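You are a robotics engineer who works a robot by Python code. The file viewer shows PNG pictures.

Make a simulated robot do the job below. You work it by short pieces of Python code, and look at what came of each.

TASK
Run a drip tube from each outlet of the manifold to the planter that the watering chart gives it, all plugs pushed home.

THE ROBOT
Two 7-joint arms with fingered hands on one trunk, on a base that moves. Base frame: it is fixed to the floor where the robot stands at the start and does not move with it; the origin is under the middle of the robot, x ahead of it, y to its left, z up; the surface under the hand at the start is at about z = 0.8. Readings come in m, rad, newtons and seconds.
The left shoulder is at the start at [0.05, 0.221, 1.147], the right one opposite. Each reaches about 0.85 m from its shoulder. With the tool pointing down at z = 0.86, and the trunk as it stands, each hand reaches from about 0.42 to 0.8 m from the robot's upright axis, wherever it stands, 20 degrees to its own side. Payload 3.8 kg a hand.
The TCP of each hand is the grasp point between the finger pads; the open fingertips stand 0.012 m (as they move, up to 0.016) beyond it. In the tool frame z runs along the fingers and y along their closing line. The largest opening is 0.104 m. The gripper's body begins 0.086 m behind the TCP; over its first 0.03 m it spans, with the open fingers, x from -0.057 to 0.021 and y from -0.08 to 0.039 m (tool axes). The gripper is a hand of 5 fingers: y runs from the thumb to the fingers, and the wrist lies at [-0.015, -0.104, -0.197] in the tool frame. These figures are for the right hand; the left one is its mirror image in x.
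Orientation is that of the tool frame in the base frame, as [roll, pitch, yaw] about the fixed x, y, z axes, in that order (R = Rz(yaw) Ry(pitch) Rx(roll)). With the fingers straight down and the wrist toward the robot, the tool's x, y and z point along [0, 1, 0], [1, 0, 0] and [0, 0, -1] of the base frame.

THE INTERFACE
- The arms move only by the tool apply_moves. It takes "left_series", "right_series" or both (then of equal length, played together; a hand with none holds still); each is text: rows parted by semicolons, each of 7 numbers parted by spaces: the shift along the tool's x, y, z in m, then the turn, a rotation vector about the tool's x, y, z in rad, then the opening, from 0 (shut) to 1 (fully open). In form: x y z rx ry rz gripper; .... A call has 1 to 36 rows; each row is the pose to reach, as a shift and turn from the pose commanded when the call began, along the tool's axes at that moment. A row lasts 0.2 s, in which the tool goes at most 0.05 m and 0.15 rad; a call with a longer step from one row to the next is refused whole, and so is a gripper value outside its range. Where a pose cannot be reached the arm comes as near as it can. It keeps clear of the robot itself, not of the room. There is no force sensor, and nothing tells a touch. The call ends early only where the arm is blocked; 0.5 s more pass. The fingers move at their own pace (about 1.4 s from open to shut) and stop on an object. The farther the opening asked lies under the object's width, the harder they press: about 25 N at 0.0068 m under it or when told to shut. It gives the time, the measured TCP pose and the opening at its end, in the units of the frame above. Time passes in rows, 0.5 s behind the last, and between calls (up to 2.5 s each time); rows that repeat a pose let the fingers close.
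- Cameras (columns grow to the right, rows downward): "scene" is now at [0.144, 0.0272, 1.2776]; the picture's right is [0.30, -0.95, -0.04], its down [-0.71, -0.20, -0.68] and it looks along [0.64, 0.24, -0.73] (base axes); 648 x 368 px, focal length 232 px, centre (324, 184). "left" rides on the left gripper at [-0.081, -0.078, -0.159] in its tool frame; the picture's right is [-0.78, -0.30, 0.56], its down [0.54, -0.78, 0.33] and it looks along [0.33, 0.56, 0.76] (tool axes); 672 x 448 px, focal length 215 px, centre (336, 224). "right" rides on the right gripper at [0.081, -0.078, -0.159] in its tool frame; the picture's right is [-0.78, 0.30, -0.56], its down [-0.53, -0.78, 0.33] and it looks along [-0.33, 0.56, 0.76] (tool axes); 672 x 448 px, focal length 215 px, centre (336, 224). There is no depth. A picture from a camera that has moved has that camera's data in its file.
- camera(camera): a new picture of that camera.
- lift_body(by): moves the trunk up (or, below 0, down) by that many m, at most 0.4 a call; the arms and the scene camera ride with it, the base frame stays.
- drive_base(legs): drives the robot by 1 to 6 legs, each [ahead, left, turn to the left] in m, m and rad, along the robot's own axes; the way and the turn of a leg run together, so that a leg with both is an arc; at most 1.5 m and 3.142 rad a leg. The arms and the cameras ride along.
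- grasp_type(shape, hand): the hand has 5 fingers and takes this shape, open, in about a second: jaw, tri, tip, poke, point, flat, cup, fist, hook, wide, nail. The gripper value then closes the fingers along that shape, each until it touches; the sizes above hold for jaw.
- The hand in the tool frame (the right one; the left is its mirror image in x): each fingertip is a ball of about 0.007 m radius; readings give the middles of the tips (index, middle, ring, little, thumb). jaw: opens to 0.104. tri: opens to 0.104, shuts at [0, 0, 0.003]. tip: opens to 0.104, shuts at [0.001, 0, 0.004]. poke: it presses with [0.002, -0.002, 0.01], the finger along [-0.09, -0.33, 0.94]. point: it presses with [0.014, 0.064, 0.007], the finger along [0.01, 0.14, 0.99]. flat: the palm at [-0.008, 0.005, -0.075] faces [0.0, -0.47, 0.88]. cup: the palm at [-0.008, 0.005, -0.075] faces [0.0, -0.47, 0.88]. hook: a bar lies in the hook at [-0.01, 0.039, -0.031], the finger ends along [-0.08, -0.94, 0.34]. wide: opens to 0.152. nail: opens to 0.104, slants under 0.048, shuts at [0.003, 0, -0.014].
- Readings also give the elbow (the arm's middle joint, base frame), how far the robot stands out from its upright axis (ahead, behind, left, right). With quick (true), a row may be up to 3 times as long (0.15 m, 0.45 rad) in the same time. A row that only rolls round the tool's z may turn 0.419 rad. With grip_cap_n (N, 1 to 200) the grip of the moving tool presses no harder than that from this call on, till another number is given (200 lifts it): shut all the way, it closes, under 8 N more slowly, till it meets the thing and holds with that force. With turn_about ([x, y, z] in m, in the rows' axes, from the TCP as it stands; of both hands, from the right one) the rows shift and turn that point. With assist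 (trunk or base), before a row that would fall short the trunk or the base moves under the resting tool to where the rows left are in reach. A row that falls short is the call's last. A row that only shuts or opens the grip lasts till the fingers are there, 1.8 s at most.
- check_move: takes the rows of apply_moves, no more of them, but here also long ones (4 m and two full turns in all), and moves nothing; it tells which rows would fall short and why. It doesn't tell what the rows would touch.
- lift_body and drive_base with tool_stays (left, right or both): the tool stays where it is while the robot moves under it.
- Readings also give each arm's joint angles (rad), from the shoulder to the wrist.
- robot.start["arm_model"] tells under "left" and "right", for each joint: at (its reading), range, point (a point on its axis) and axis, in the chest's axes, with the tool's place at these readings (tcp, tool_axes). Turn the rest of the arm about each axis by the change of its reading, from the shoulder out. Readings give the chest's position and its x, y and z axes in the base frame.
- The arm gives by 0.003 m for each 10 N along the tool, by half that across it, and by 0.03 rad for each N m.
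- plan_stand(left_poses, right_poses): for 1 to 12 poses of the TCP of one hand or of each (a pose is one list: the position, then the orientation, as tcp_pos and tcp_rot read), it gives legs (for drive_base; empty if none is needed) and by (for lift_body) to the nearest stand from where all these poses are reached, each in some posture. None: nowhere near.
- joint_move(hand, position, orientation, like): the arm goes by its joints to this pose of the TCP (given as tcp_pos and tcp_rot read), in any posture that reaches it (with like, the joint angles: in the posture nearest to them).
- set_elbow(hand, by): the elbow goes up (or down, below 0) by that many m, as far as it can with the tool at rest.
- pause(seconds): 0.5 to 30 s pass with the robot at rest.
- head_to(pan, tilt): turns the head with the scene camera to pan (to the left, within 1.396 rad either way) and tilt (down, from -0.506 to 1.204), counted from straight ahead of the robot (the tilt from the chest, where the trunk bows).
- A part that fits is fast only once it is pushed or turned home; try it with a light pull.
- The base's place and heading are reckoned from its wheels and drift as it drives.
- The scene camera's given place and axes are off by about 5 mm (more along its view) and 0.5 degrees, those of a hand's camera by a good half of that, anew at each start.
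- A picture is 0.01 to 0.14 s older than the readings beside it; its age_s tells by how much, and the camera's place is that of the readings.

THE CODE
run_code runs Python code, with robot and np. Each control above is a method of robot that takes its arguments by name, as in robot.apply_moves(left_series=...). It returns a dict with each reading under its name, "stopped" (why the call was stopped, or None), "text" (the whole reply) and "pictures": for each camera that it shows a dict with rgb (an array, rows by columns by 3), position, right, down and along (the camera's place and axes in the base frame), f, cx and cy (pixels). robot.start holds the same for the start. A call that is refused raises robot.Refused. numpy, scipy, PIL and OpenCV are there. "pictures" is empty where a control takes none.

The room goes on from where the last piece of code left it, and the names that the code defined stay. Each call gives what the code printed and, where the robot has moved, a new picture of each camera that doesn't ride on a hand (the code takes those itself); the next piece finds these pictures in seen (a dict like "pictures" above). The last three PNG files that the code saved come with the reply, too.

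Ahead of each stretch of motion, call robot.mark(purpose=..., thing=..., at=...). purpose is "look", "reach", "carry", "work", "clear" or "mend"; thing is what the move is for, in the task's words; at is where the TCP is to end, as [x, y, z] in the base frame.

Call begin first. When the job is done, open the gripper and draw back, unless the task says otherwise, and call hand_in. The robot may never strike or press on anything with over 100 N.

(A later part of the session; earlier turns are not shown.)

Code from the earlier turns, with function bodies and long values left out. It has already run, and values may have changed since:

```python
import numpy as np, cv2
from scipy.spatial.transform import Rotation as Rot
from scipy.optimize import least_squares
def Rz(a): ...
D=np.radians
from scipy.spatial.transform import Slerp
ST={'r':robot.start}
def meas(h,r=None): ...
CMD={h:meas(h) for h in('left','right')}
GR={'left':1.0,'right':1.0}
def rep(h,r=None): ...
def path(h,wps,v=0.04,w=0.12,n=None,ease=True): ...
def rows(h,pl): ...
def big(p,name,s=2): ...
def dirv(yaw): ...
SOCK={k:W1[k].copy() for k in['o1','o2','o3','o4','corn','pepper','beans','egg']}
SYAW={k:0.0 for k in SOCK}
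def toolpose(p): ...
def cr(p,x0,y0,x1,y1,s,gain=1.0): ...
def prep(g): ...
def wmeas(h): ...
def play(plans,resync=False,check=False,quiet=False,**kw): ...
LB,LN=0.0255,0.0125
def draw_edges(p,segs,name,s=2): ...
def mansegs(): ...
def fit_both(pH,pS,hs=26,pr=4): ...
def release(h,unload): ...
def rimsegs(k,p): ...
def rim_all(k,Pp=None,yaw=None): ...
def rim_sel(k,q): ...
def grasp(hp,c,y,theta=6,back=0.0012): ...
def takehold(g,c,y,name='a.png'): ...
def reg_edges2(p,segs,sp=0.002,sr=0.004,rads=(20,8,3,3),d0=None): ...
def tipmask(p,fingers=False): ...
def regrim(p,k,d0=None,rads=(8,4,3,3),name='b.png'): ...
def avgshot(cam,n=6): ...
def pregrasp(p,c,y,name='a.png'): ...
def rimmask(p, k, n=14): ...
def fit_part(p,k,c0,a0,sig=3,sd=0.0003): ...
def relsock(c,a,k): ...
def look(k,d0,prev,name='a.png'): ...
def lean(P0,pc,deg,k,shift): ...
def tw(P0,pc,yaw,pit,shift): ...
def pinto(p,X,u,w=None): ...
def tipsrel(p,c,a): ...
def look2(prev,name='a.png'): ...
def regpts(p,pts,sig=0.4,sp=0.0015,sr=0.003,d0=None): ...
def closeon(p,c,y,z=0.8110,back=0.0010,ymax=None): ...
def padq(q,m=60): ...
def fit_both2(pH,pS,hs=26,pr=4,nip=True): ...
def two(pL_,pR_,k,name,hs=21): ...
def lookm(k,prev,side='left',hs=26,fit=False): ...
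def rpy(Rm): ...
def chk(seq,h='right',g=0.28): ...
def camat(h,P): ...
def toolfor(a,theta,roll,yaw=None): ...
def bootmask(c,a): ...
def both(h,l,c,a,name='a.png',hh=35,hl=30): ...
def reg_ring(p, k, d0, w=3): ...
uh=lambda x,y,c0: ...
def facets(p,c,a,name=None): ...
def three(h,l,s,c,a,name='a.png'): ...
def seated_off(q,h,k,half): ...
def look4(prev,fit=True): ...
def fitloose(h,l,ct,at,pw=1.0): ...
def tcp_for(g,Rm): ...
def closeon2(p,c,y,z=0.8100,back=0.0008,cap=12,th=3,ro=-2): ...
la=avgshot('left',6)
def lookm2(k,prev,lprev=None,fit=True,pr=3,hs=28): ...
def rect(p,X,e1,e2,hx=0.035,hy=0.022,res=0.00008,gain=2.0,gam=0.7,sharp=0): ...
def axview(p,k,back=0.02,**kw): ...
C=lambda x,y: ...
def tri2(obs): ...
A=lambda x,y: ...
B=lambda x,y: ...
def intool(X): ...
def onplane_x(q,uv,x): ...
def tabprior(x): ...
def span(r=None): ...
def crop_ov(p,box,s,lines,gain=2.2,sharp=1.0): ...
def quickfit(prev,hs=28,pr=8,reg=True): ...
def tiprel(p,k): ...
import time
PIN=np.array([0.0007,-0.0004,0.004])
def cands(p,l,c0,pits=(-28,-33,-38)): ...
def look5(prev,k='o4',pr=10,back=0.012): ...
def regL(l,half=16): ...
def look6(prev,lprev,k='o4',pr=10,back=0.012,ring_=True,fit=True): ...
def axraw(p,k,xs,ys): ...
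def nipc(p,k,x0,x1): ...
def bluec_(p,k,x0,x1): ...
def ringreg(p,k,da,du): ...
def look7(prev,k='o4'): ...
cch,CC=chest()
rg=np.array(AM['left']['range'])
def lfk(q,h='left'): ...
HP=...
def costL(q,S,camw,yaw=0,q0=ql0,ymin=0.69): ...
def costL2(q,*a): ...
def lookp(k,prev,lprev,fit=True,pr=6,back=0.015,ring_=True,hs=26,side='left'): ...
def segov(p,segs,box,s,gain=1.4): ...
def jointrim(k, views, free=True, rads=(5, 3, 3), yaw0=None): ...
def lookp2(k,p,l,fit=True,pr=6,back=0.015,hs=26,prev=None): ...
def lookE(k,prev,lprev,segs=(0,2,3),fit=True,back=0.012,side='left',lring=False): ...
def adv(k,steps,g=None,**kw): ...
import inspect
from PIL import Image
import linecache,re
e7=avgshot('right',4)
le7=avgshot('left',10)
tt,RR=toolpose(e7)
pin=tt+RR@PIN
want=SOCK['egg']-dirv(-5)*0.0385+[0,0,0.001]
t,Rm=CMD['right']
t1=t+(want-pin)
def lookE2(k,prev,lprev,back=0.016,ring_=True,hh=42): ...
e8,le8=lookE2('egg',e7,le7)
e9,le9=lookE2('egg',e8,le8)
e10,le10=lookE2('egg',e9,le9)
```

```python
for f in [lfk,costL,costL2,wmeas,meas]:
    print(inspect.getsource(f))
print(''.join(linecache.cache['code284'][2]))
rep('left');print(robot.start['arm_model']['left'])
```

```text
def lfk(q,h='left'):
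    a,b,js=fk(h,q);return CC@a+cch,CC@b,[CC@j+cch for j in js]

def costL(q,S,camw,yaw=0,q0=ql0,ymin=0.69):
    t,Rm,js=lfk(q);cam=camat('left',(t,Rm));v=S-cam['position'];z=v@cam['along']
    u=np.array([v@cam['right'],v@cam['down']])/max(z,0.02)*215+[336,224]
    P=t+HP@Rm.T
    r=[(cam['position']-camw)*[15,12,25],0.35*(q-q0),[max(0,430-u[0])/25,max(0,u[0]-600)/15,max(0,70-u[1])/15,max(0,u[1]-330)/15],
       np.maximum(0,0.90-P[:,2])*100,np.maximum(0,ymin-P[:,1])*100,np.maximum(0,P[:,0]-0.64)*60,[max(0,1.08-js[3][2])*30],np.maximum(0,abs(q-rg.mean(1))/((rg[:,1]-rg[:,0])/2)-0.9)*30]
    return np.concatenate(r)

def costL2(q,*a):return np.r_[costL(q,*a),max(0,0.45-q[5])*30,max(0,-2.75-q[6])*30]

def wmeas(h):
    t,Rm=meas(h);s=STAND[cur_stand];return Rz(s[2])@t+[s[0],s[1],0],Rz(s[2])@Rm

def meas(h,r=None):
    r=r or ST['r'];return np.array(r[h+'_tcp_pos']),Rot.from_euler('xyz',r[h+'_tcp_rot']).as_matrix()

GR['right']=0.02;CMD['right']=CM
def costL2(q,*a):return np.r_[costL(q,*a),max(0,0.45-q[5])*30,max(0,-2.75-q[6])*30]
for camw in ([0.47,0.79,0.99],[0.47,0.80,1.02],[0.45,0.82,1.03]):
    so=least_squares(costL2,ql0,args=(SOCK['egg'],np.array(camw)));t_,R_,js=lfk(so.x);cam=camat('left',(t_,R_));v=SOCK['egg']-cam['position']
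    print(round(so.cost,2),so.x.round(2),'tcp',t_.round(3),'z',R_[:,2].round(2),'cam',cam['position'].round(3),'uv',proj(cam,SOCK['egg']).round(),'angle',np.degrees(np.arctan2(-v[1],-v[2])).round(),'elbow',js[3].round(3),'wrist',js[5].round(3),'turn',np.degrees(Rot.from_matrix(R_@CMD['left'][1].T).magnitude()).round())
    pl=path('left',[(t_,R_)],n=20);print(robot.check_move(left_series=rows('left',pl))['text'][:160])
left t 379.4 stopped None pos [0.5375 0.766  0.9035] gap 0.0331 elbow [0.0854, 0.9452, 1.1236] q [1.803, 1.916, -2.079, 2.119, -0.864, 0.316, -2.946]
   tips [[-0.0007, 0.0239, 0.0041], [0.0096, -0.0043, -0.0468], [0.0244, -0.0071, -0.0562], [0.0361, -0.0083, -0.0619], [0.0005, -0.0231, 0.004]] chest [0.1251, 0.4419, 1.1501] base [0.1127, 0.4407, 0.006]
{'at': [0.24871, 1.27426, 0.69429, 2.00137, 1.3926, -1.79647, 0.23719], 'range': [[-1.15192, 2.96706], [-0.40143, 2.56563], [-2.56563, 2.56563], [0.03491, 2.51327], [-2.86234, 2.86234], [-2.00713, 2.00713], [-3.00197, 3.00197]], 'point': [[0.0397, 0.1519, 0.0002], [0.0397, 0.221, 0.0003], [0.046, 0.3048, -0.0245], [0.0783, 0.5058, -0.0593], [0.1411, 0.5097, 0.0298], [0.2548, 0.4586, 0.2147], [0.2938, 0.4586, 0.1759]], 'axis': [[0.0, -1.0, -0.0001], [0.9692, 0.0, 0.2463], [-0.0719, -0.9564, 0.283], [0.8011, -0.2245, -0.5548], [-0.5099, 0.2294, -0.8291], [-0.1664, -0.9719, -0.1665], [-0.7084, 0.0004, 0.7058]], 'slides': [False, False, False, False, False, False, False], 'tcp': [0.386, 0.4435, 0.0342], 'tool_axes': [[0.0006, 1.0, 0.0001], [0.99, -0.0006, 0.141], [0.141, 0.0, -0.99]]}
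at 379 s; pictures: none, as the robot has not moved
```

```python
print(CC.round(3),cch,HP.round(3))
ql=np.array(ST['r']['left_joint angles']);qr=np.array(ST['r']['right_joint angles'])
t_,R_,js=lfk(ql);print(t_,wmeas('left')[0],[j.round(3) for j in js])
tr_,Rr_,jr=lfk(qr,'right');print(tr_,wmeas('right')[0],[j.round(3) for j in jr],camat('right',CMD['right'])['position'])
# present planter
SOCK['egg']=SOCK['egg']+Rz(D(-5))@np.array([0.0056,0.0013,0]);SYAW['egg']=-4.0
S_,c_=rim_all('egg');print([a.round(3) for a,b in S_[:4]])
lines=[([a,b],(0,255,0)) for a,b in S_[:4]]
Image.fromarray(crop_ov(le10,(400,180,580,360),6,lines,gain=1.5)).save('c.png');big(e10,'a.png')
```

```text
[[ 0.989 -0.008  0.146]
 [ 0.008  1.     0.001]
 [-0.146  0.     0.989]] [0.1262 0.4411 1.1478] [[ 0.     0.     0.01 ]
 [ 0.     0.045 -0.03 ]
 [ 0.04   0.04  -0.06 ]
 [ 0.    -0.05  -0.03 ]
 [ 0.05   0.    -0.1  ]
 [ 0.    -0.06  -0.12 ]
 [ 0.015 -0.104 -0.197]]
[0.53832425 0.76472331 0.89953492] [0.53413464 0.76071987 0.9035    ] [array([0.164, 0.593, 1.142]), array([0.164, 0.662, 1.142]), array([0.133, 0.745, 1.14 ]), array([0.088, 0.945, 1.121]), array([0.188, 0.949, 1.079]), array([0.392, 0.898, 1.003]), array([0.433, 0.873, 0.976])]
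[0.52347093 0.52712881 0.86268864] [0.51859213 0.52290953 0.8666    ] [array([0.167, 0.289, 1.142]), array([0.167, 0.22 , 1.142]), array([0.254, 0.231, 1.131]), array([0.451, 0.284, 1.101]), array([0.466, 0.391, 1.083]), array([0.436, 0.61 , 1.052]), array([0.452, 0.582, 1.006])] [0.53308208 0.57037418 1.05564218]
[array([0.549, 0.449, 0.925]), array([0.688, 0.439, 0.925]), array([0.698, 0.582, 0.925]), array([0.559, 0.592, 0.925])]
at 379 s; pictures: c.png, a.png
```

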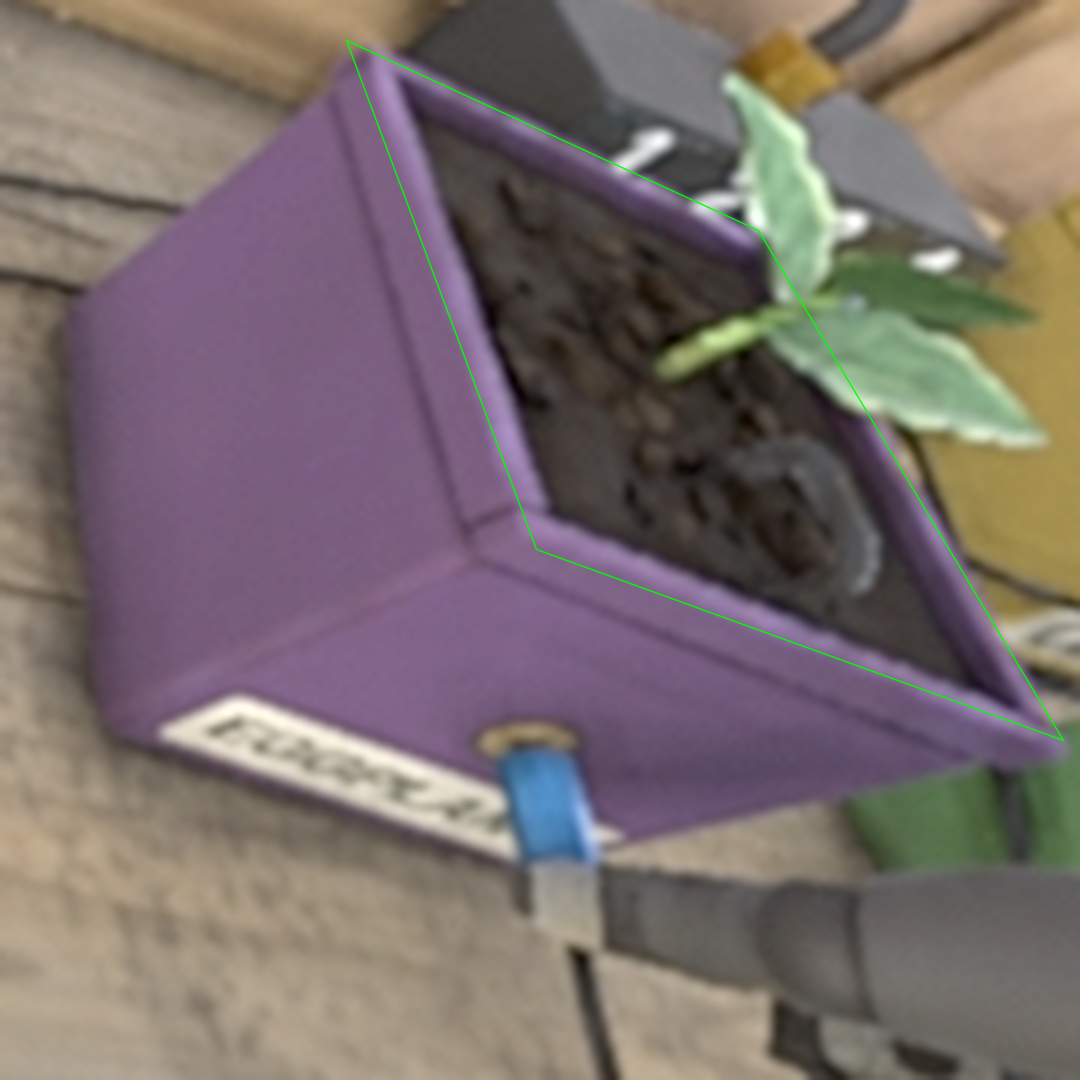

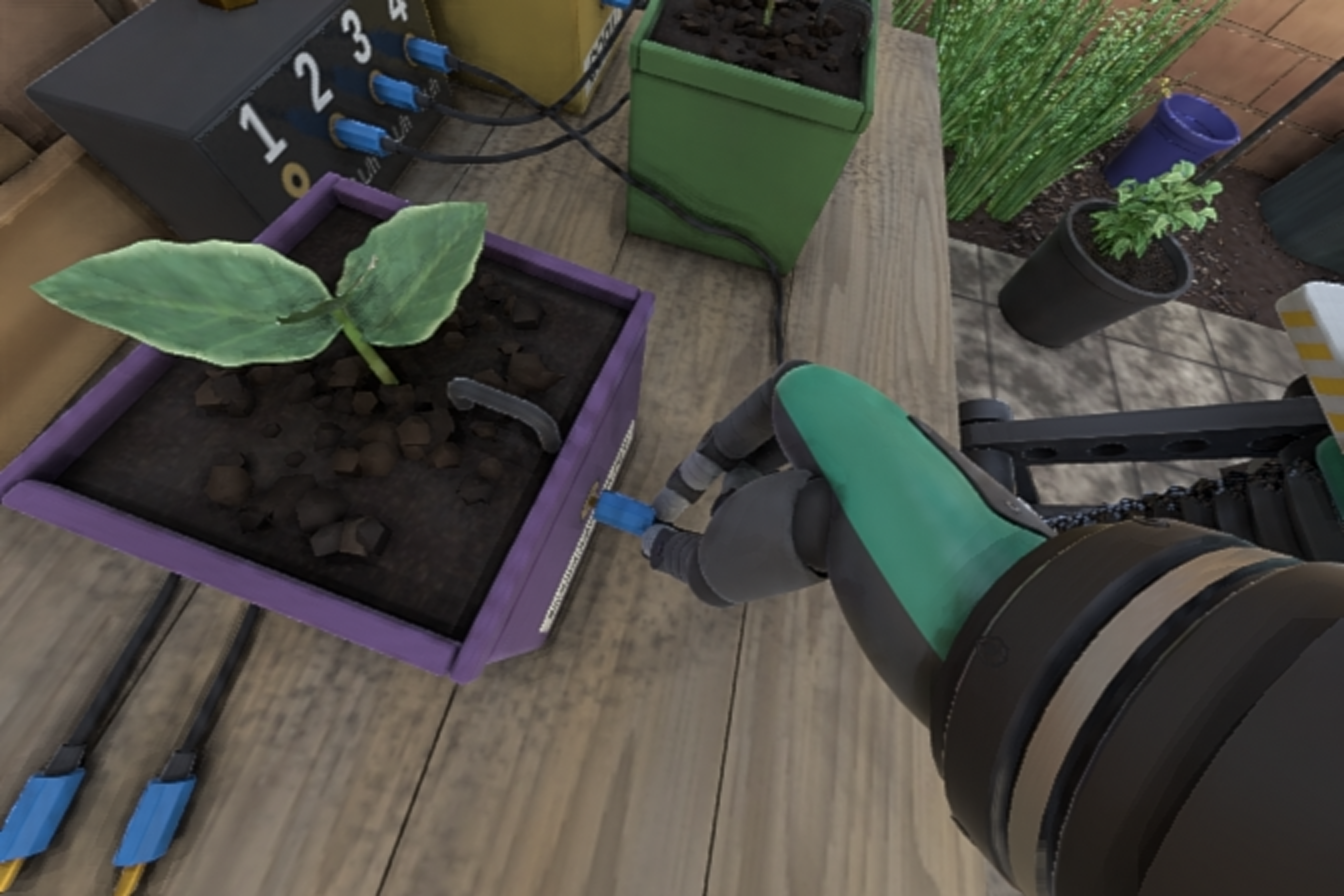

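```python
SYAW['egg']=-6.0
HS=np.array([[0,0.007,0.003,0.008],[0,-0.007,0.003,0.008],[-0.006,0.022,-0.018,0.009],[-0.01,0.035,-0.04,0.01],[-0.013,0.03,-0.085,0.012],[0,-0.02,-0.018,0.01],[0,-0.035,-0.04,0.014],[0,-0.045,-0.07,0.02],[0.01,0.015,-0.04,0.012],[0.025,0.01,-0.048,0.012],[0.04,0.005,-0.053,0.012],[0.015,-0.02,-0.11,0.042],[0.015,-0.104,-0.197,0.05],[-0.081,-0.078,-0.159,0.03]])
def boxd(P,k):
    L=(P-SOCK[k])@Rz(D(SYAW[k]));L=np.c_[L[:,0]-0.0692,L[:,1],P[:,2]-0.863];d=abs(L)-[0.0698,0.0717,0.062]
    return np.linalg.norm(np.maximum(d,0),axis=1)+np.minimum(d.max(1),0)
off=wmeas('left')[0]-lfk(ql)[0]
RP=np.array([camat('right',CMD['right'])['position'],jr[5],jr[6],jr[4]])
def costB(q,k,yo,q0,wq=0.35):
    t,Rm,js=lfk(q);t=t+off;P=t+HS[:,:3]@Rm.T;d=boxd(P,k)-HS[:,3];L=Rz(D(SYAW[k])).T@(t-SOCK[k])
    fa=np.array([js[4]+(js[5]-js[4])*u for u in (0,0.5,1)]+[P[-1],P[-2]])
    dd=np.linalg.norm(fa[:,None]-RP[None],axis=2).ravel()
    return np.r_[min(d[0],d[1])*400,max(0,0.145-L[0])*400,(L[1]-yo)*60,(t[2]-0.905)*120,np.maximum(0,0.001-d[2:])*400,wq*(q-q0),np.maximum(0,0.15-dd)*40,np.maximum(0,P[:,0]+HS[:,3]-0.82)*60,
        np.maximum(0,abs(q-rg.mean(1))/((rg[:,1]-rg[:,0])/2)-0.9)*30,max(0,0.45-q[5])*30,max(0,1.08-js[3][2])*30]
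sols=[]
for yo in (0.02,0.04):
  for q0 in (ql,np.array(la['st']['left_joint angles'])):
    so=least_squares(costB,q0,args=('egg',yo,ql));t_,R_,js=lfk(so.x);t_=t_+off;P=t_+HS[:,:3]@R_.T
    print(round(so.cost,2),so.x.round(2),'tcp',t_.round(3),'x',R_[:,0].round(2),'y',R_[:,1].round(2),'z',R_[:,2].round(2),'cam',P[-1].round(3),'elbow',js[3].round(3),'wrist',js[5].round(3),'turn',np.degrees(Rot.from_matrix(R_@CMD['left'][1].T).magnitude()).round(),((boxd(P,'egg')-HS[:,3])*1000).round());sols.append((t_,R_,so.x))
```

```text
0.29 [ 1.88  0.41 -2.08  0.97 -0.8   1.14 -2.33] tcp [0.709 0.524 0.906] x [-0.47  0.81 -0.34] y [ 0.71  0.12 -0.7 ] z [-0.53 -0.57 -0.63] cam [0.777 0.54  1.088] elbow [0.439 0.758 1.172] wrist [0.737 0.641 1.094] turn 52.0 [ 10.   0.  32.  53.  72.   1.  18.  39.  26.  18.  12.  35. 135. 151.]
0.29 [ 1.88  0.41 -2.08  0.97 -0.8   1.14 -2.33] tcp [0.709 0.524 0.906] x [-0.47  0.81 -0.34] y [ 0.71  0.12 -0.7 ] z [-0.53 -0.57 -0.63] cam [0.777 0.54  1.088] elbow [0.439 0.758 1.172] wrist [0.737 0.641 1.094] turn 52.0 [ 10.   0.  32.  53.  72.   1.  18.  39.  26.  18.  12.  35. 135. 151.]
0.29 [ 1.89  0.43 -2.09  0.97 -0.82  1.15 -2.34] tcp [0.712 0.544 0.906] x [-0.47  0.82 -0.32] y [ 0.71  0.13 -0.69] z [-0.52 -0.55 -0.65] cam [0.777 0.554 1.089] elbow [0.437 0.765 1.175] wrist [0.737 0.655 1.097] turn 52.0 [ 10.   0.  32.  53.  74.   1.  18.  39.  26.  23.  26.  44. 143. 152.]
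0.29 [ 1.89  0.43 -2.09  0.97 -0.82  1.15 -2.34] tcp [0.712 0.544 0.906] x [-0.47  0.82 -0.32] y [ 0.71  0.13 -0.69] z [-0.52 -0.55 -0.65] cam [0.777 0.554 1.089] elbow [0.437 0.765 1.175] wrist [0.737 0.655 1.097] turn 52.0 [ 10.   0.  32.  53.  74.   1.  18.  39.  26.  23.  26.  44. 143. 152.]
at 379 s; pictures: none, as the robot has not moved
```

```python
so=least_squares(costB,ql,args=('egg',0.03,ql));tB,RB,_=lfk(so.x);tB=tB+off
tl,Rl=CMD['left'];sl=Slerp([0,1],Rot.from_matrix([Rl,RB]))
a=dirv(-6)
wp=[(np.array([0.655,0.705,0.925]),sl(0.45).as_matrix(),0.1),(np.array([0.728,0.61,0.918]),sl(0.85).as_matrix(),0.0),(tB+a*0.006,RB,0.0)]
pL=path('left',wp,v=0.035,w=0.12)
print(len(pL),[round(float((boxd(p+HS[:,:3]@R.T,'egg')-HS[:,3]).min()*1000)) for p,R,g in pL])
print([ (p+R@HS[-2,:3]).round(2).tolist() for p,R,g in pL[::2]])
print(robot.check_move(left_series=rows('left',pL))['text'][:500])
```

```text
12 [156, 147, 137, 125, 111, 93, 70, 45, 22, 12, 9, 6]
[[0.4, 0.89, 1.02], [0.49, 0.87, 1.05], [0.58, 0.84, 1.09], [0.67, 0.79, 1.1], [0.73, 0.72, 1.11], [0.74, 0.66, 1.1]]
every row is in reach
left fingertips at the last pose, as now bent (base frame): [[0.734, 0.539, 0.887], [0.738, 0.571, 0.935], [0.733, 0.589, 0.938], [0.73, 0.601, 0.939], [0.701, 0.533, 0.92]]
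at 379 s; pictures: scene
```

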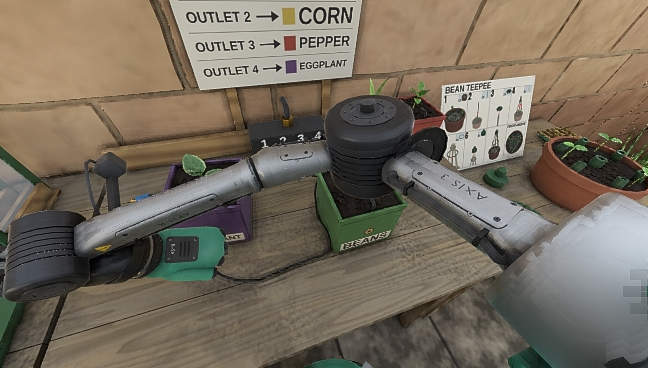

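```python
robot.mark(purpose='reach',thing='back wall of the eggplant planter, to steady it',at=(tB+a*0.006).tolist())
t,Rm=CMD['right']
play({'left':pL,'right':[(t-a*0.002,Rm,GR['right'])]})
time.sleep(3)
e11=avgshot('right',2);e11=avgshot('right',4);e11['dn']=e10['dn'].copy();lb1=avgshot('left',6);lb1['dn']=np.zeros(6)
S_,c_=rim_all('egg');draw_edges(lb1,S_[:4],'b.png');big(e11,'a.png')
Image.fromarray(np.hstack([cr(x,270,222,360,292,8,1.5) for x in (e10,e11)])).save('c.png')
```

```text
left 12 rows; err mm [ 0.3 -0.   0.8] deg [-0.13  0.   -0.17]
left t 382.3 stopped None pos [0.7199 0.5385 0.9067] gap 0.0 elbow [0.4396, 0.7642, 1.1408] q [1.737, 0.45, -1.768, 0.925, -1.086, 1.267, -2.279]
   tips [[-0.0019, 0.003, 0.0035], [0.0086, -0.0041, -0.0558], [0.0249, -0.0065, -0.0624], [0.0368, -0.0069, -0.068], [0.0045, -0.0056, 0.0037]] chest [0.1256, 0.4418, 1.1486] base [0.1126, 0.4406, 0.006]
right 12 rows; err mm [-2.  -1.1  0.7] deg [ 0.17  0.22 -0.22]
right t 382.3 stopped None pos [0.5213 0.5271 0.8674] gap 0.005 elbow [0.4535, 0.2858, 1.1015] q [1.597, -0.108, -1.719, 1.578, -1.925, 2.002, 0.396]
   tips [[0.0014, 0.0065, 0.0023], [-0.0074, -0.0034, -0.0539], [-0.0253, -0.0058, -0.0617], [-0.0363, -0.0071, -0.0683], [-0.0005, -0.0099, 0.0032]] chest [0.1256, 0.4418, 1.1486] base [0.1126, 0.4406, 0.006]
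at 383 s; pictures: scene, b.png, a.png, c.png
```

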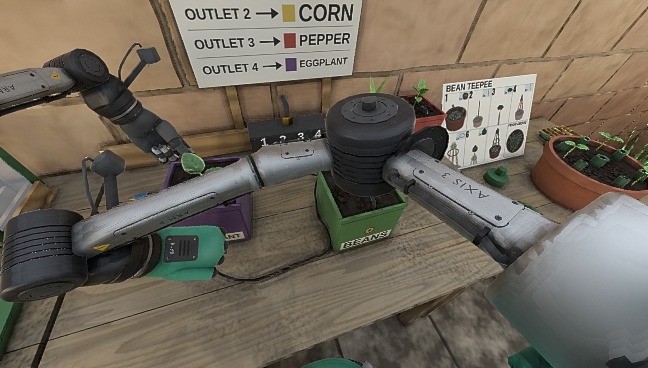

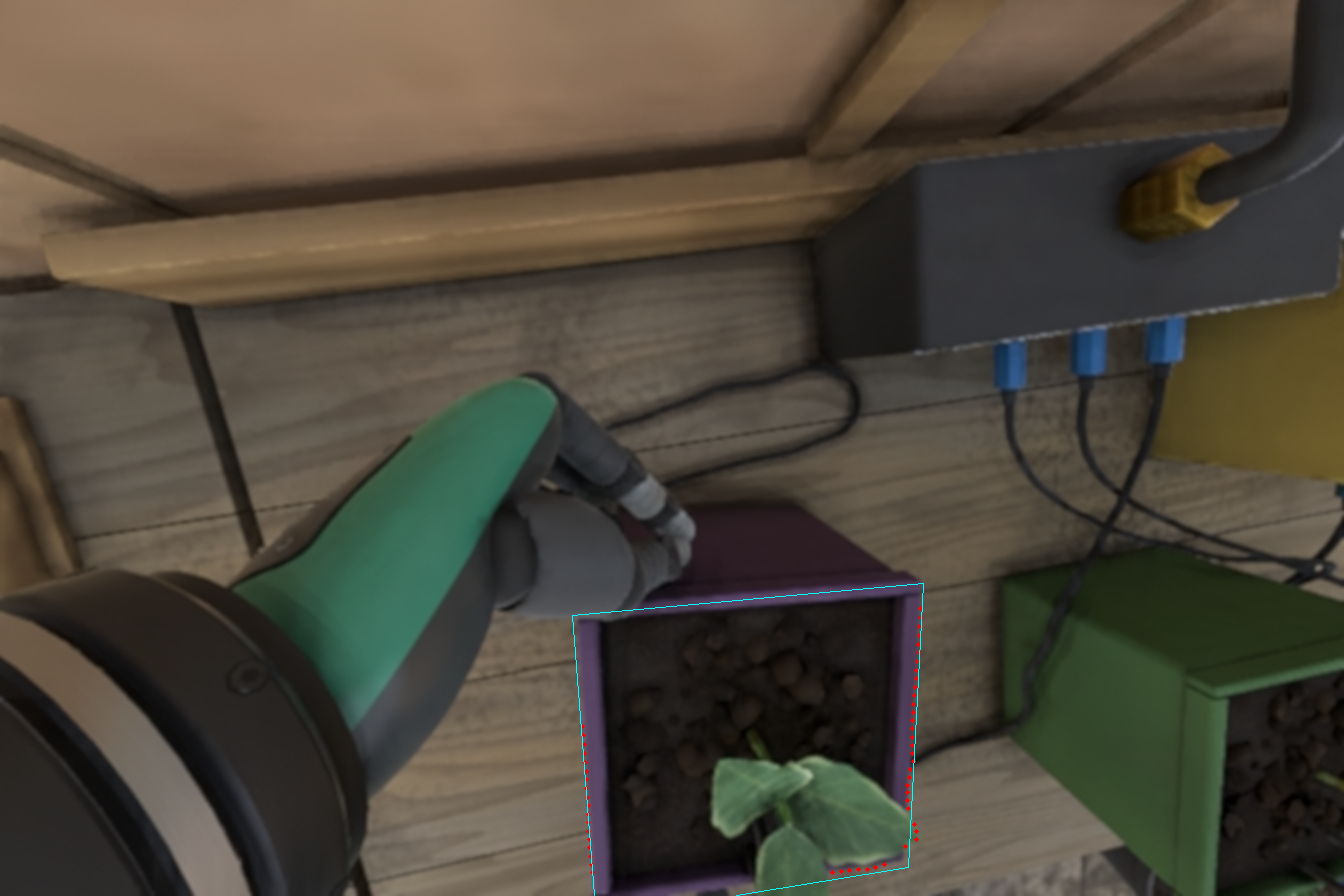

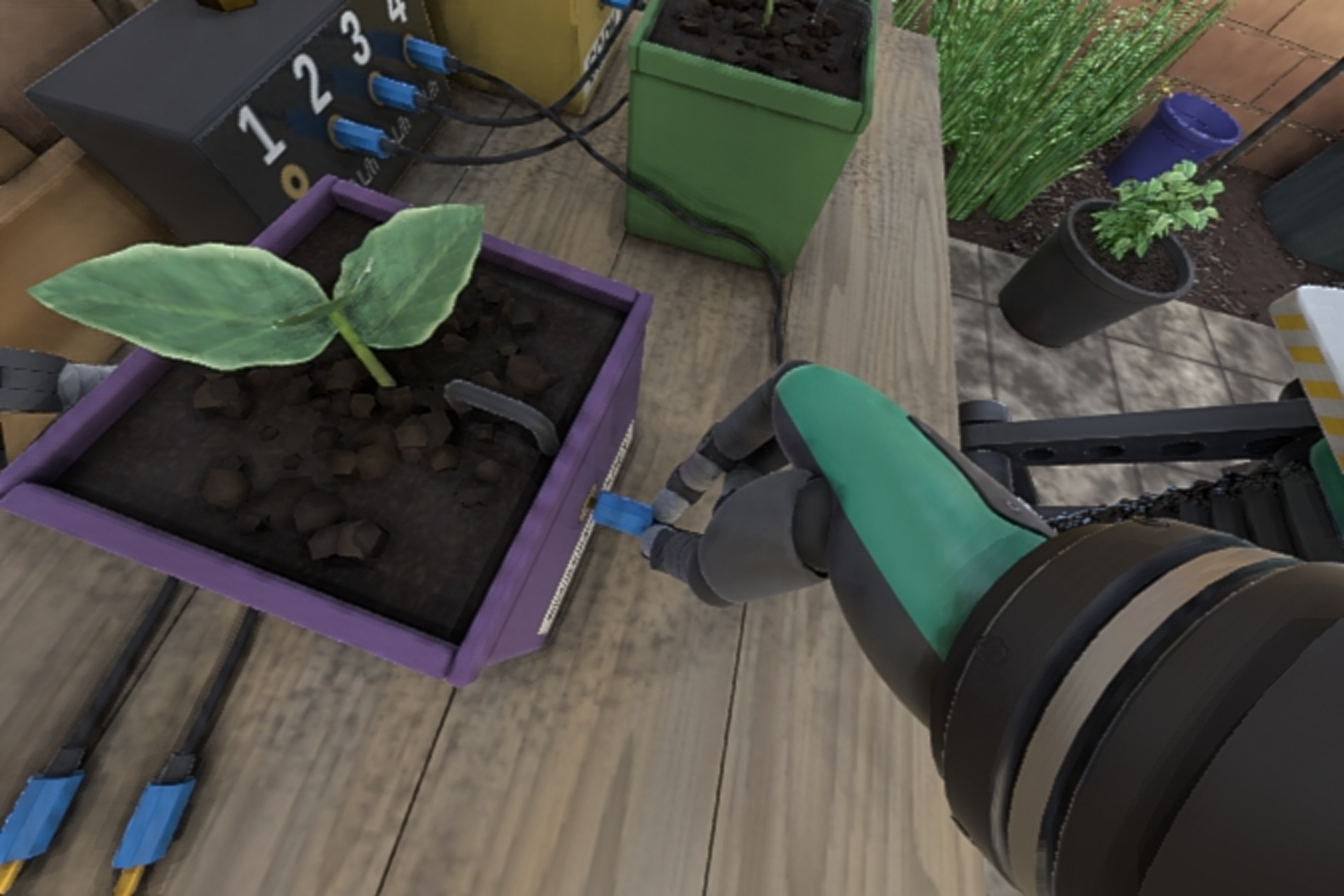

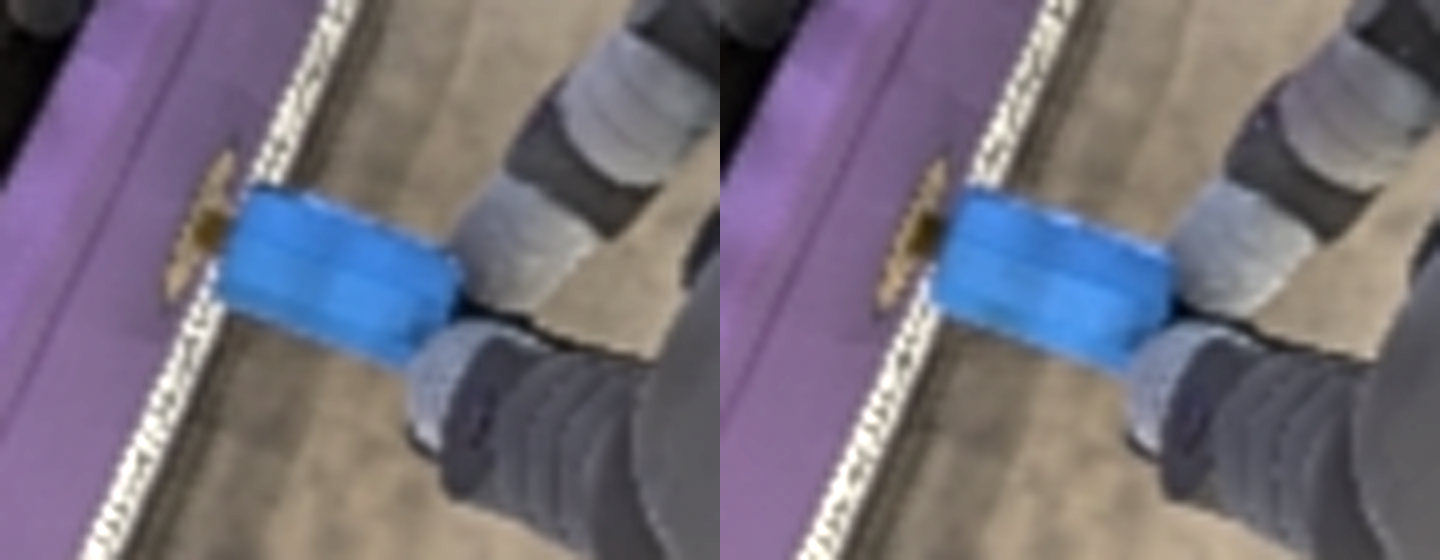

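```python
robot.mark(purpose='work',thing='plug pushed home in the eggplant planter, left hand steadying it',at=(CMD['right'][0]+a*0.007).tolist())
tl,Rl=CMD['left'];t,Rm=CMD['right'];B_=Rz(D(-6))
Ls=[4,8,10,11,11.5];Rs=[(0,0,0),(1.5,0,0),(4,-0.4,0),(7,-0.9,0.1),(9.5,-1.3,0.2)]
play({'left':[(tl-a*d*1e-3,Rl,0.0) for d in Ls],'right':[(t+B_@np.array(d)*1e-3,Rm,0.03) for d in Rs]})
def lookE3(k,prev,back=0.016):
    p=avgshot('right',2);p=avgshot('right',4);l=avgshot('left',6);l['dn']=np.zeros(6);p['dn']=prev['dn'].copy()
    tt,RR=toolpose(p);tp=np.array(p['st']['right_fingertips']);B_=Rz(D(SYAW[k]))
    print('tips rel (along,left,up)',[(B_.T@(tt+RR@tp[i]-SOCK[k])*1000).round(1) for i in (0,4)])
    Image.fromarray(np.hstack([cr(x,270,222,360,292,8,1.5) for x in (prev,p)])).save('c.png')
    Image.fromarray(np.vstack([axview(x,k,back=back,gain=1.4,hx=0.032,hy=0.016,res=0.00005) for x in (prev,p)])).save('b.png')
    S_,c_=rim_all(k);draw_edges(l,S_[:4],'a.png');return p,l
e12,lb2=lookE3('egg',e11)
```

```text
left 5 rows; err mm [ 2.9 -0.1  3.5] deg [-0.29 -0.4  -0.01]
left t 384.2 stopped None pos [0.7111 0.5396 0.9094] gap 0.0 elbow [0.4317, 0.7744, 1.1494] q [1.756, 0.492, -1.801, 1.007, -1.072, 1.232, -2.251]
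   tips [[-0.0047, -0.0081, 0.0001], [0.0089, -0.0028, -0.0544], [0.0245, -0.0063, -0.0599], [0.0359, -0.007, -0.0675], [0.0068, 0.0055, -0.0014]] chest [0.1236, 0.4425, 1.1505] base [0.1126, 0.4406, 0.006]
right 5 rows; err mm [-5.8  0.4  2.3] deg [ 0.19  0.62 -0.07]
right t 384.2 stopped None pos [0.5268 0.5263 0.8692] gap 0.0049 elbow [0.4527, 0.281, 1.1051] q [1.599, -0.103, -1.723, 1.562, -1.923, 1.991, 0.368]
   tips [[0.0015, 0.0077, 0.0037], [-0.0074, -0.0034, -0.0539], [-0.0253, -0.0058, -0.0617], [-0.0363, -0.0071, -0.0683], [-0.0027, -0.0095, 0.0029]] chest [0.1236, 0.4425, 1.1505] base [0.1126, 0.4406, 0.006]
tips rel (along,left,up) [array([-28.3,  -9.2,   3.1]), array([-32.4,   7.9,   5.1])]
right perp [-0.102 -0.967  0.233]
right perp [-0.102 -0.967  0.232]
at 384 s; pictures: scene, c.png, b.png, a.png
```

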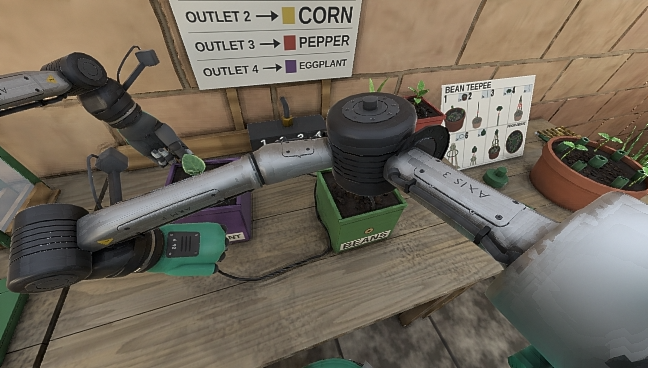

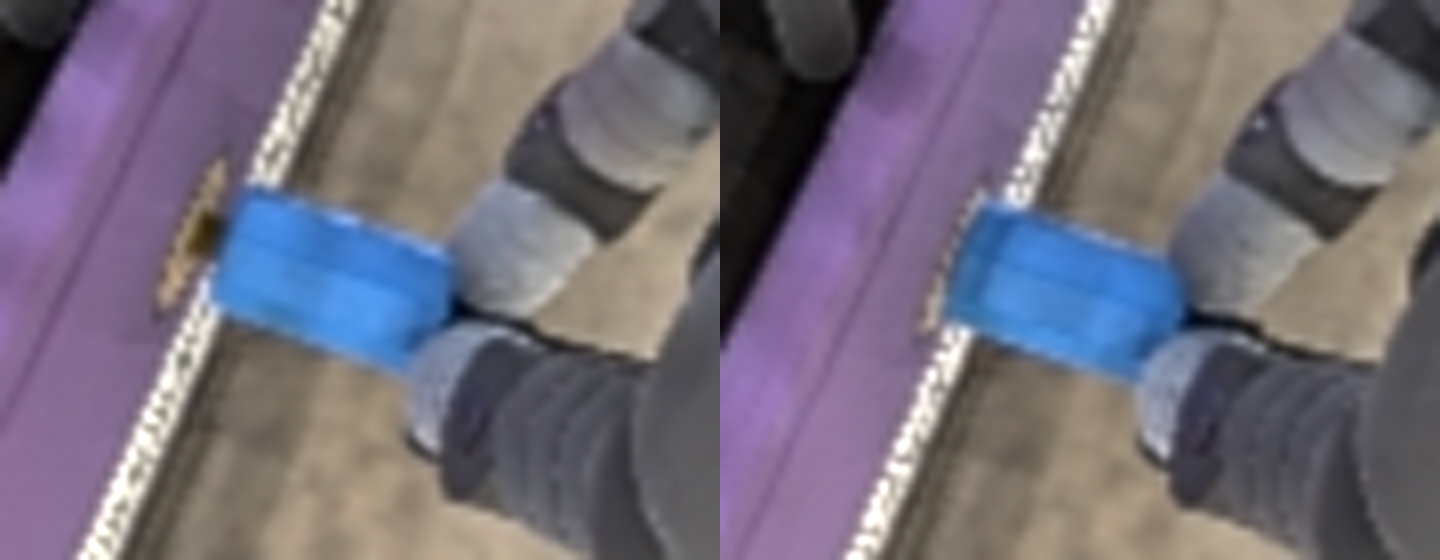

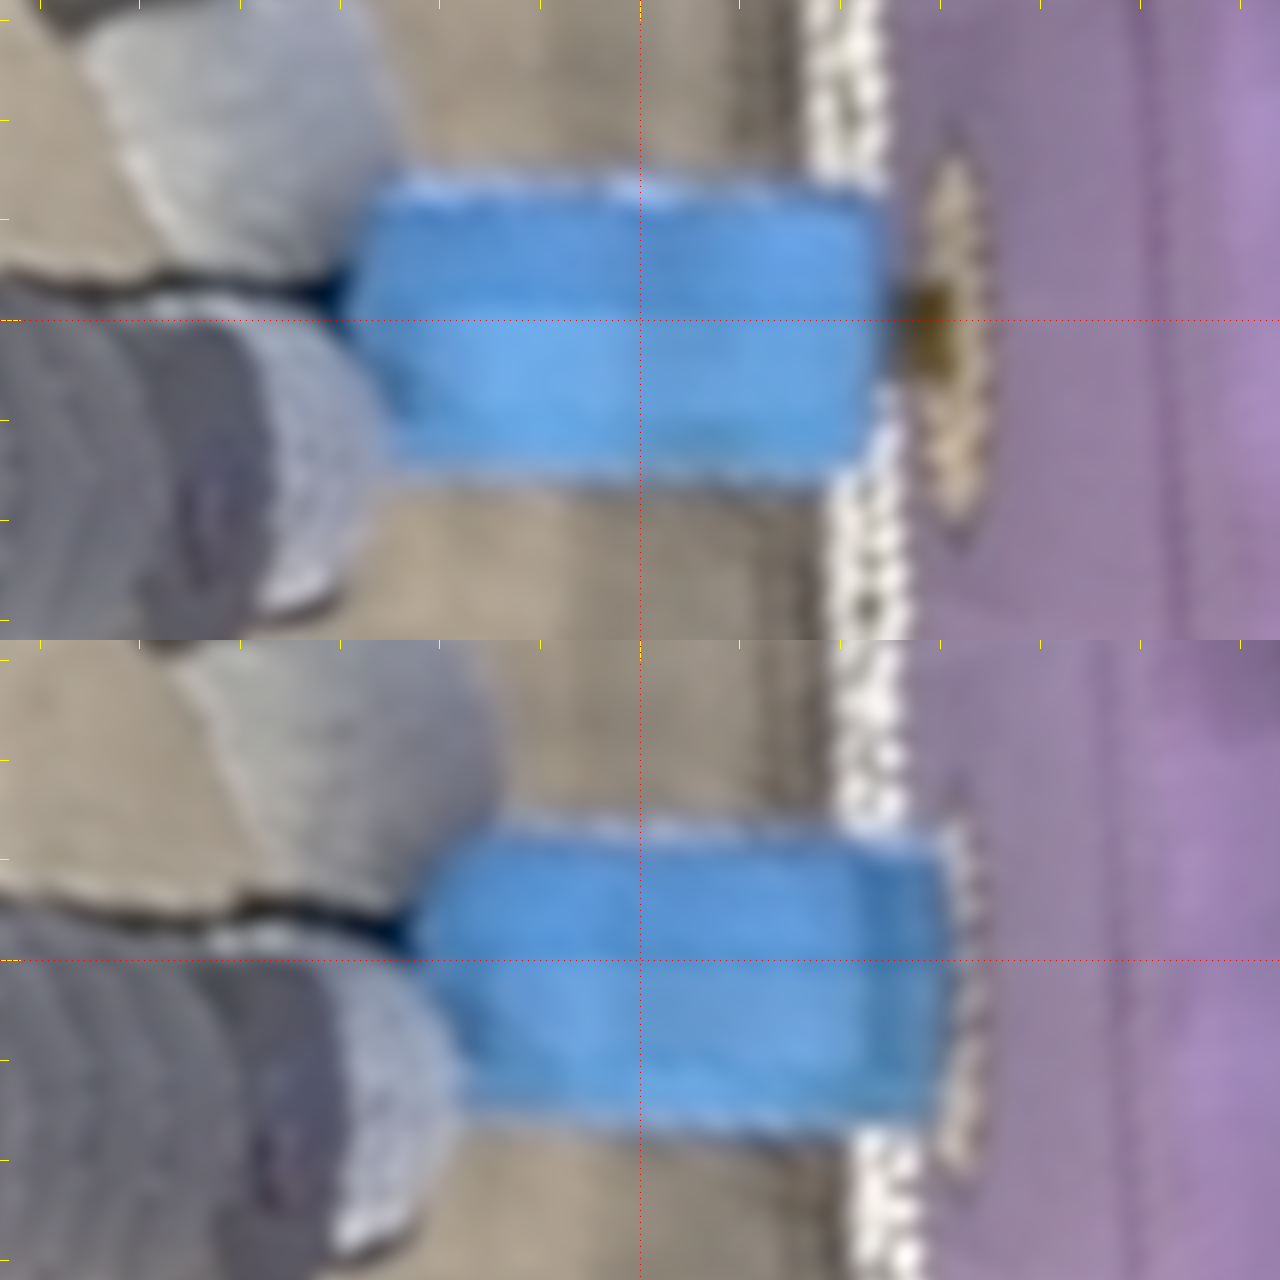

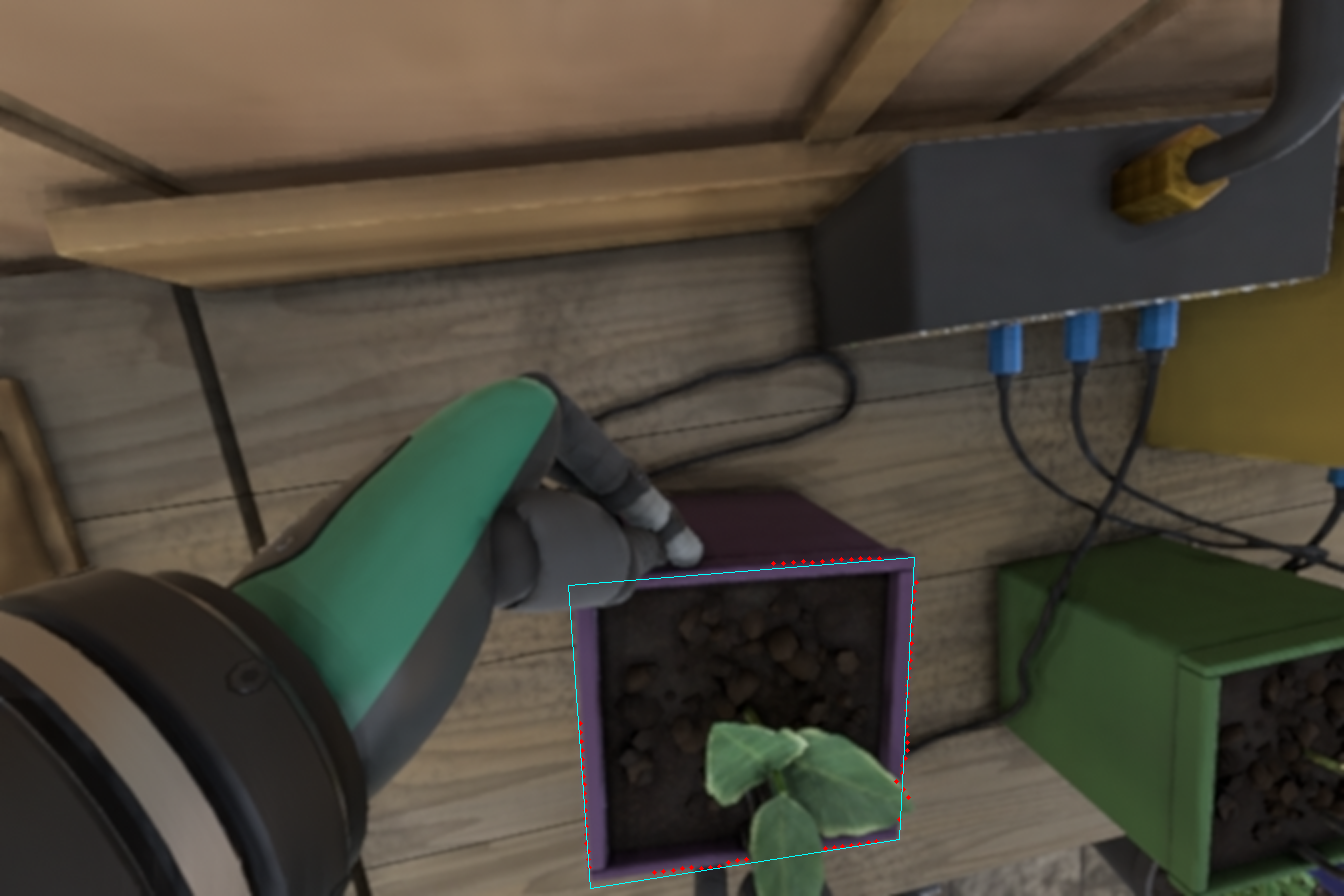

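```python
robot.mark(purpose='work',thing='light pull on the plug in the eggplant planter',at=(CMD['right'][0]-a*0.012).tolist())
tl,Rl=CMD['left'];t,Rm=CMD['right']
Ls=[3,7,12,16];Rs=[(-3.5,0.5,0),(-7,1,0),(-10,1.4,0),(-12.5,1.6,0)]
play({'left':[(tl+a*d*1e-3,Rl,0.06) for d in Ls],'right':[(t+B_@np.array(d)*1e-3,Rm,0.02) for d in Rs]})
e13,lb3=lookE3('egg',e12)
```

```text
left 4 rows; err mm [-1.6 -1.9 -0.1] deg [-0.18 -0.03 -0.17]
left t 385.5 stopped None pos [0.7225 0.5361 0.9058] gap 0.0025 elbow [0.4406, 0.7577, 1.1444] q [1.735, 0.426, -1.789, 0.89, -1.061, 1.264, -2.299]
   tips [[-0.0003, 0.0093, 0.0049], [0.009, -0.0038, -0.0469], [0.0252, -0.0074, -0.0563], [0.0362, -0.0079, -0.0625], [-0.0003, -0.011, 0.0029]] chest [0.1261, 0.4415, 1.1504] base [0.1128, 0.4406, 0.006]
right 4 rows; err mm [ 3.8 -2.4  1. ] deg [ 0.23 -0.03 -0.4 ]
right t 385.5 stopped None pos [0.5241 0.5264 0.8679] gap 0.0045 elbow [0.4496, 0.2834, 1.1085] q [1.595, -0.11, -1.724, 1.576, -1.925, 2.0, 0.398]
   tips [[0.0018, 0.0057, 0.0035], [-0.0081, -0.0031, -0.0551], [-0.0253, -0.0058, -0.0617], [-0.0368, -0.0066, -0.0683], [0.0007, -0.0109, 0.0026]] chest [0.1261, 0.4415, 1.1504] base [0.1128, 0.4406, 0.006]
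tips rel (along,left,up) [array([-32.2,  -8.1,   2.6]), array([-33.4,   8.2,   5.8])]
right perp [-0.102 -0.967  0.232]
right perp [-0.102 -0.968  0.228]
at 386 s; pictures: scene, c.png, b.png, a.png
```

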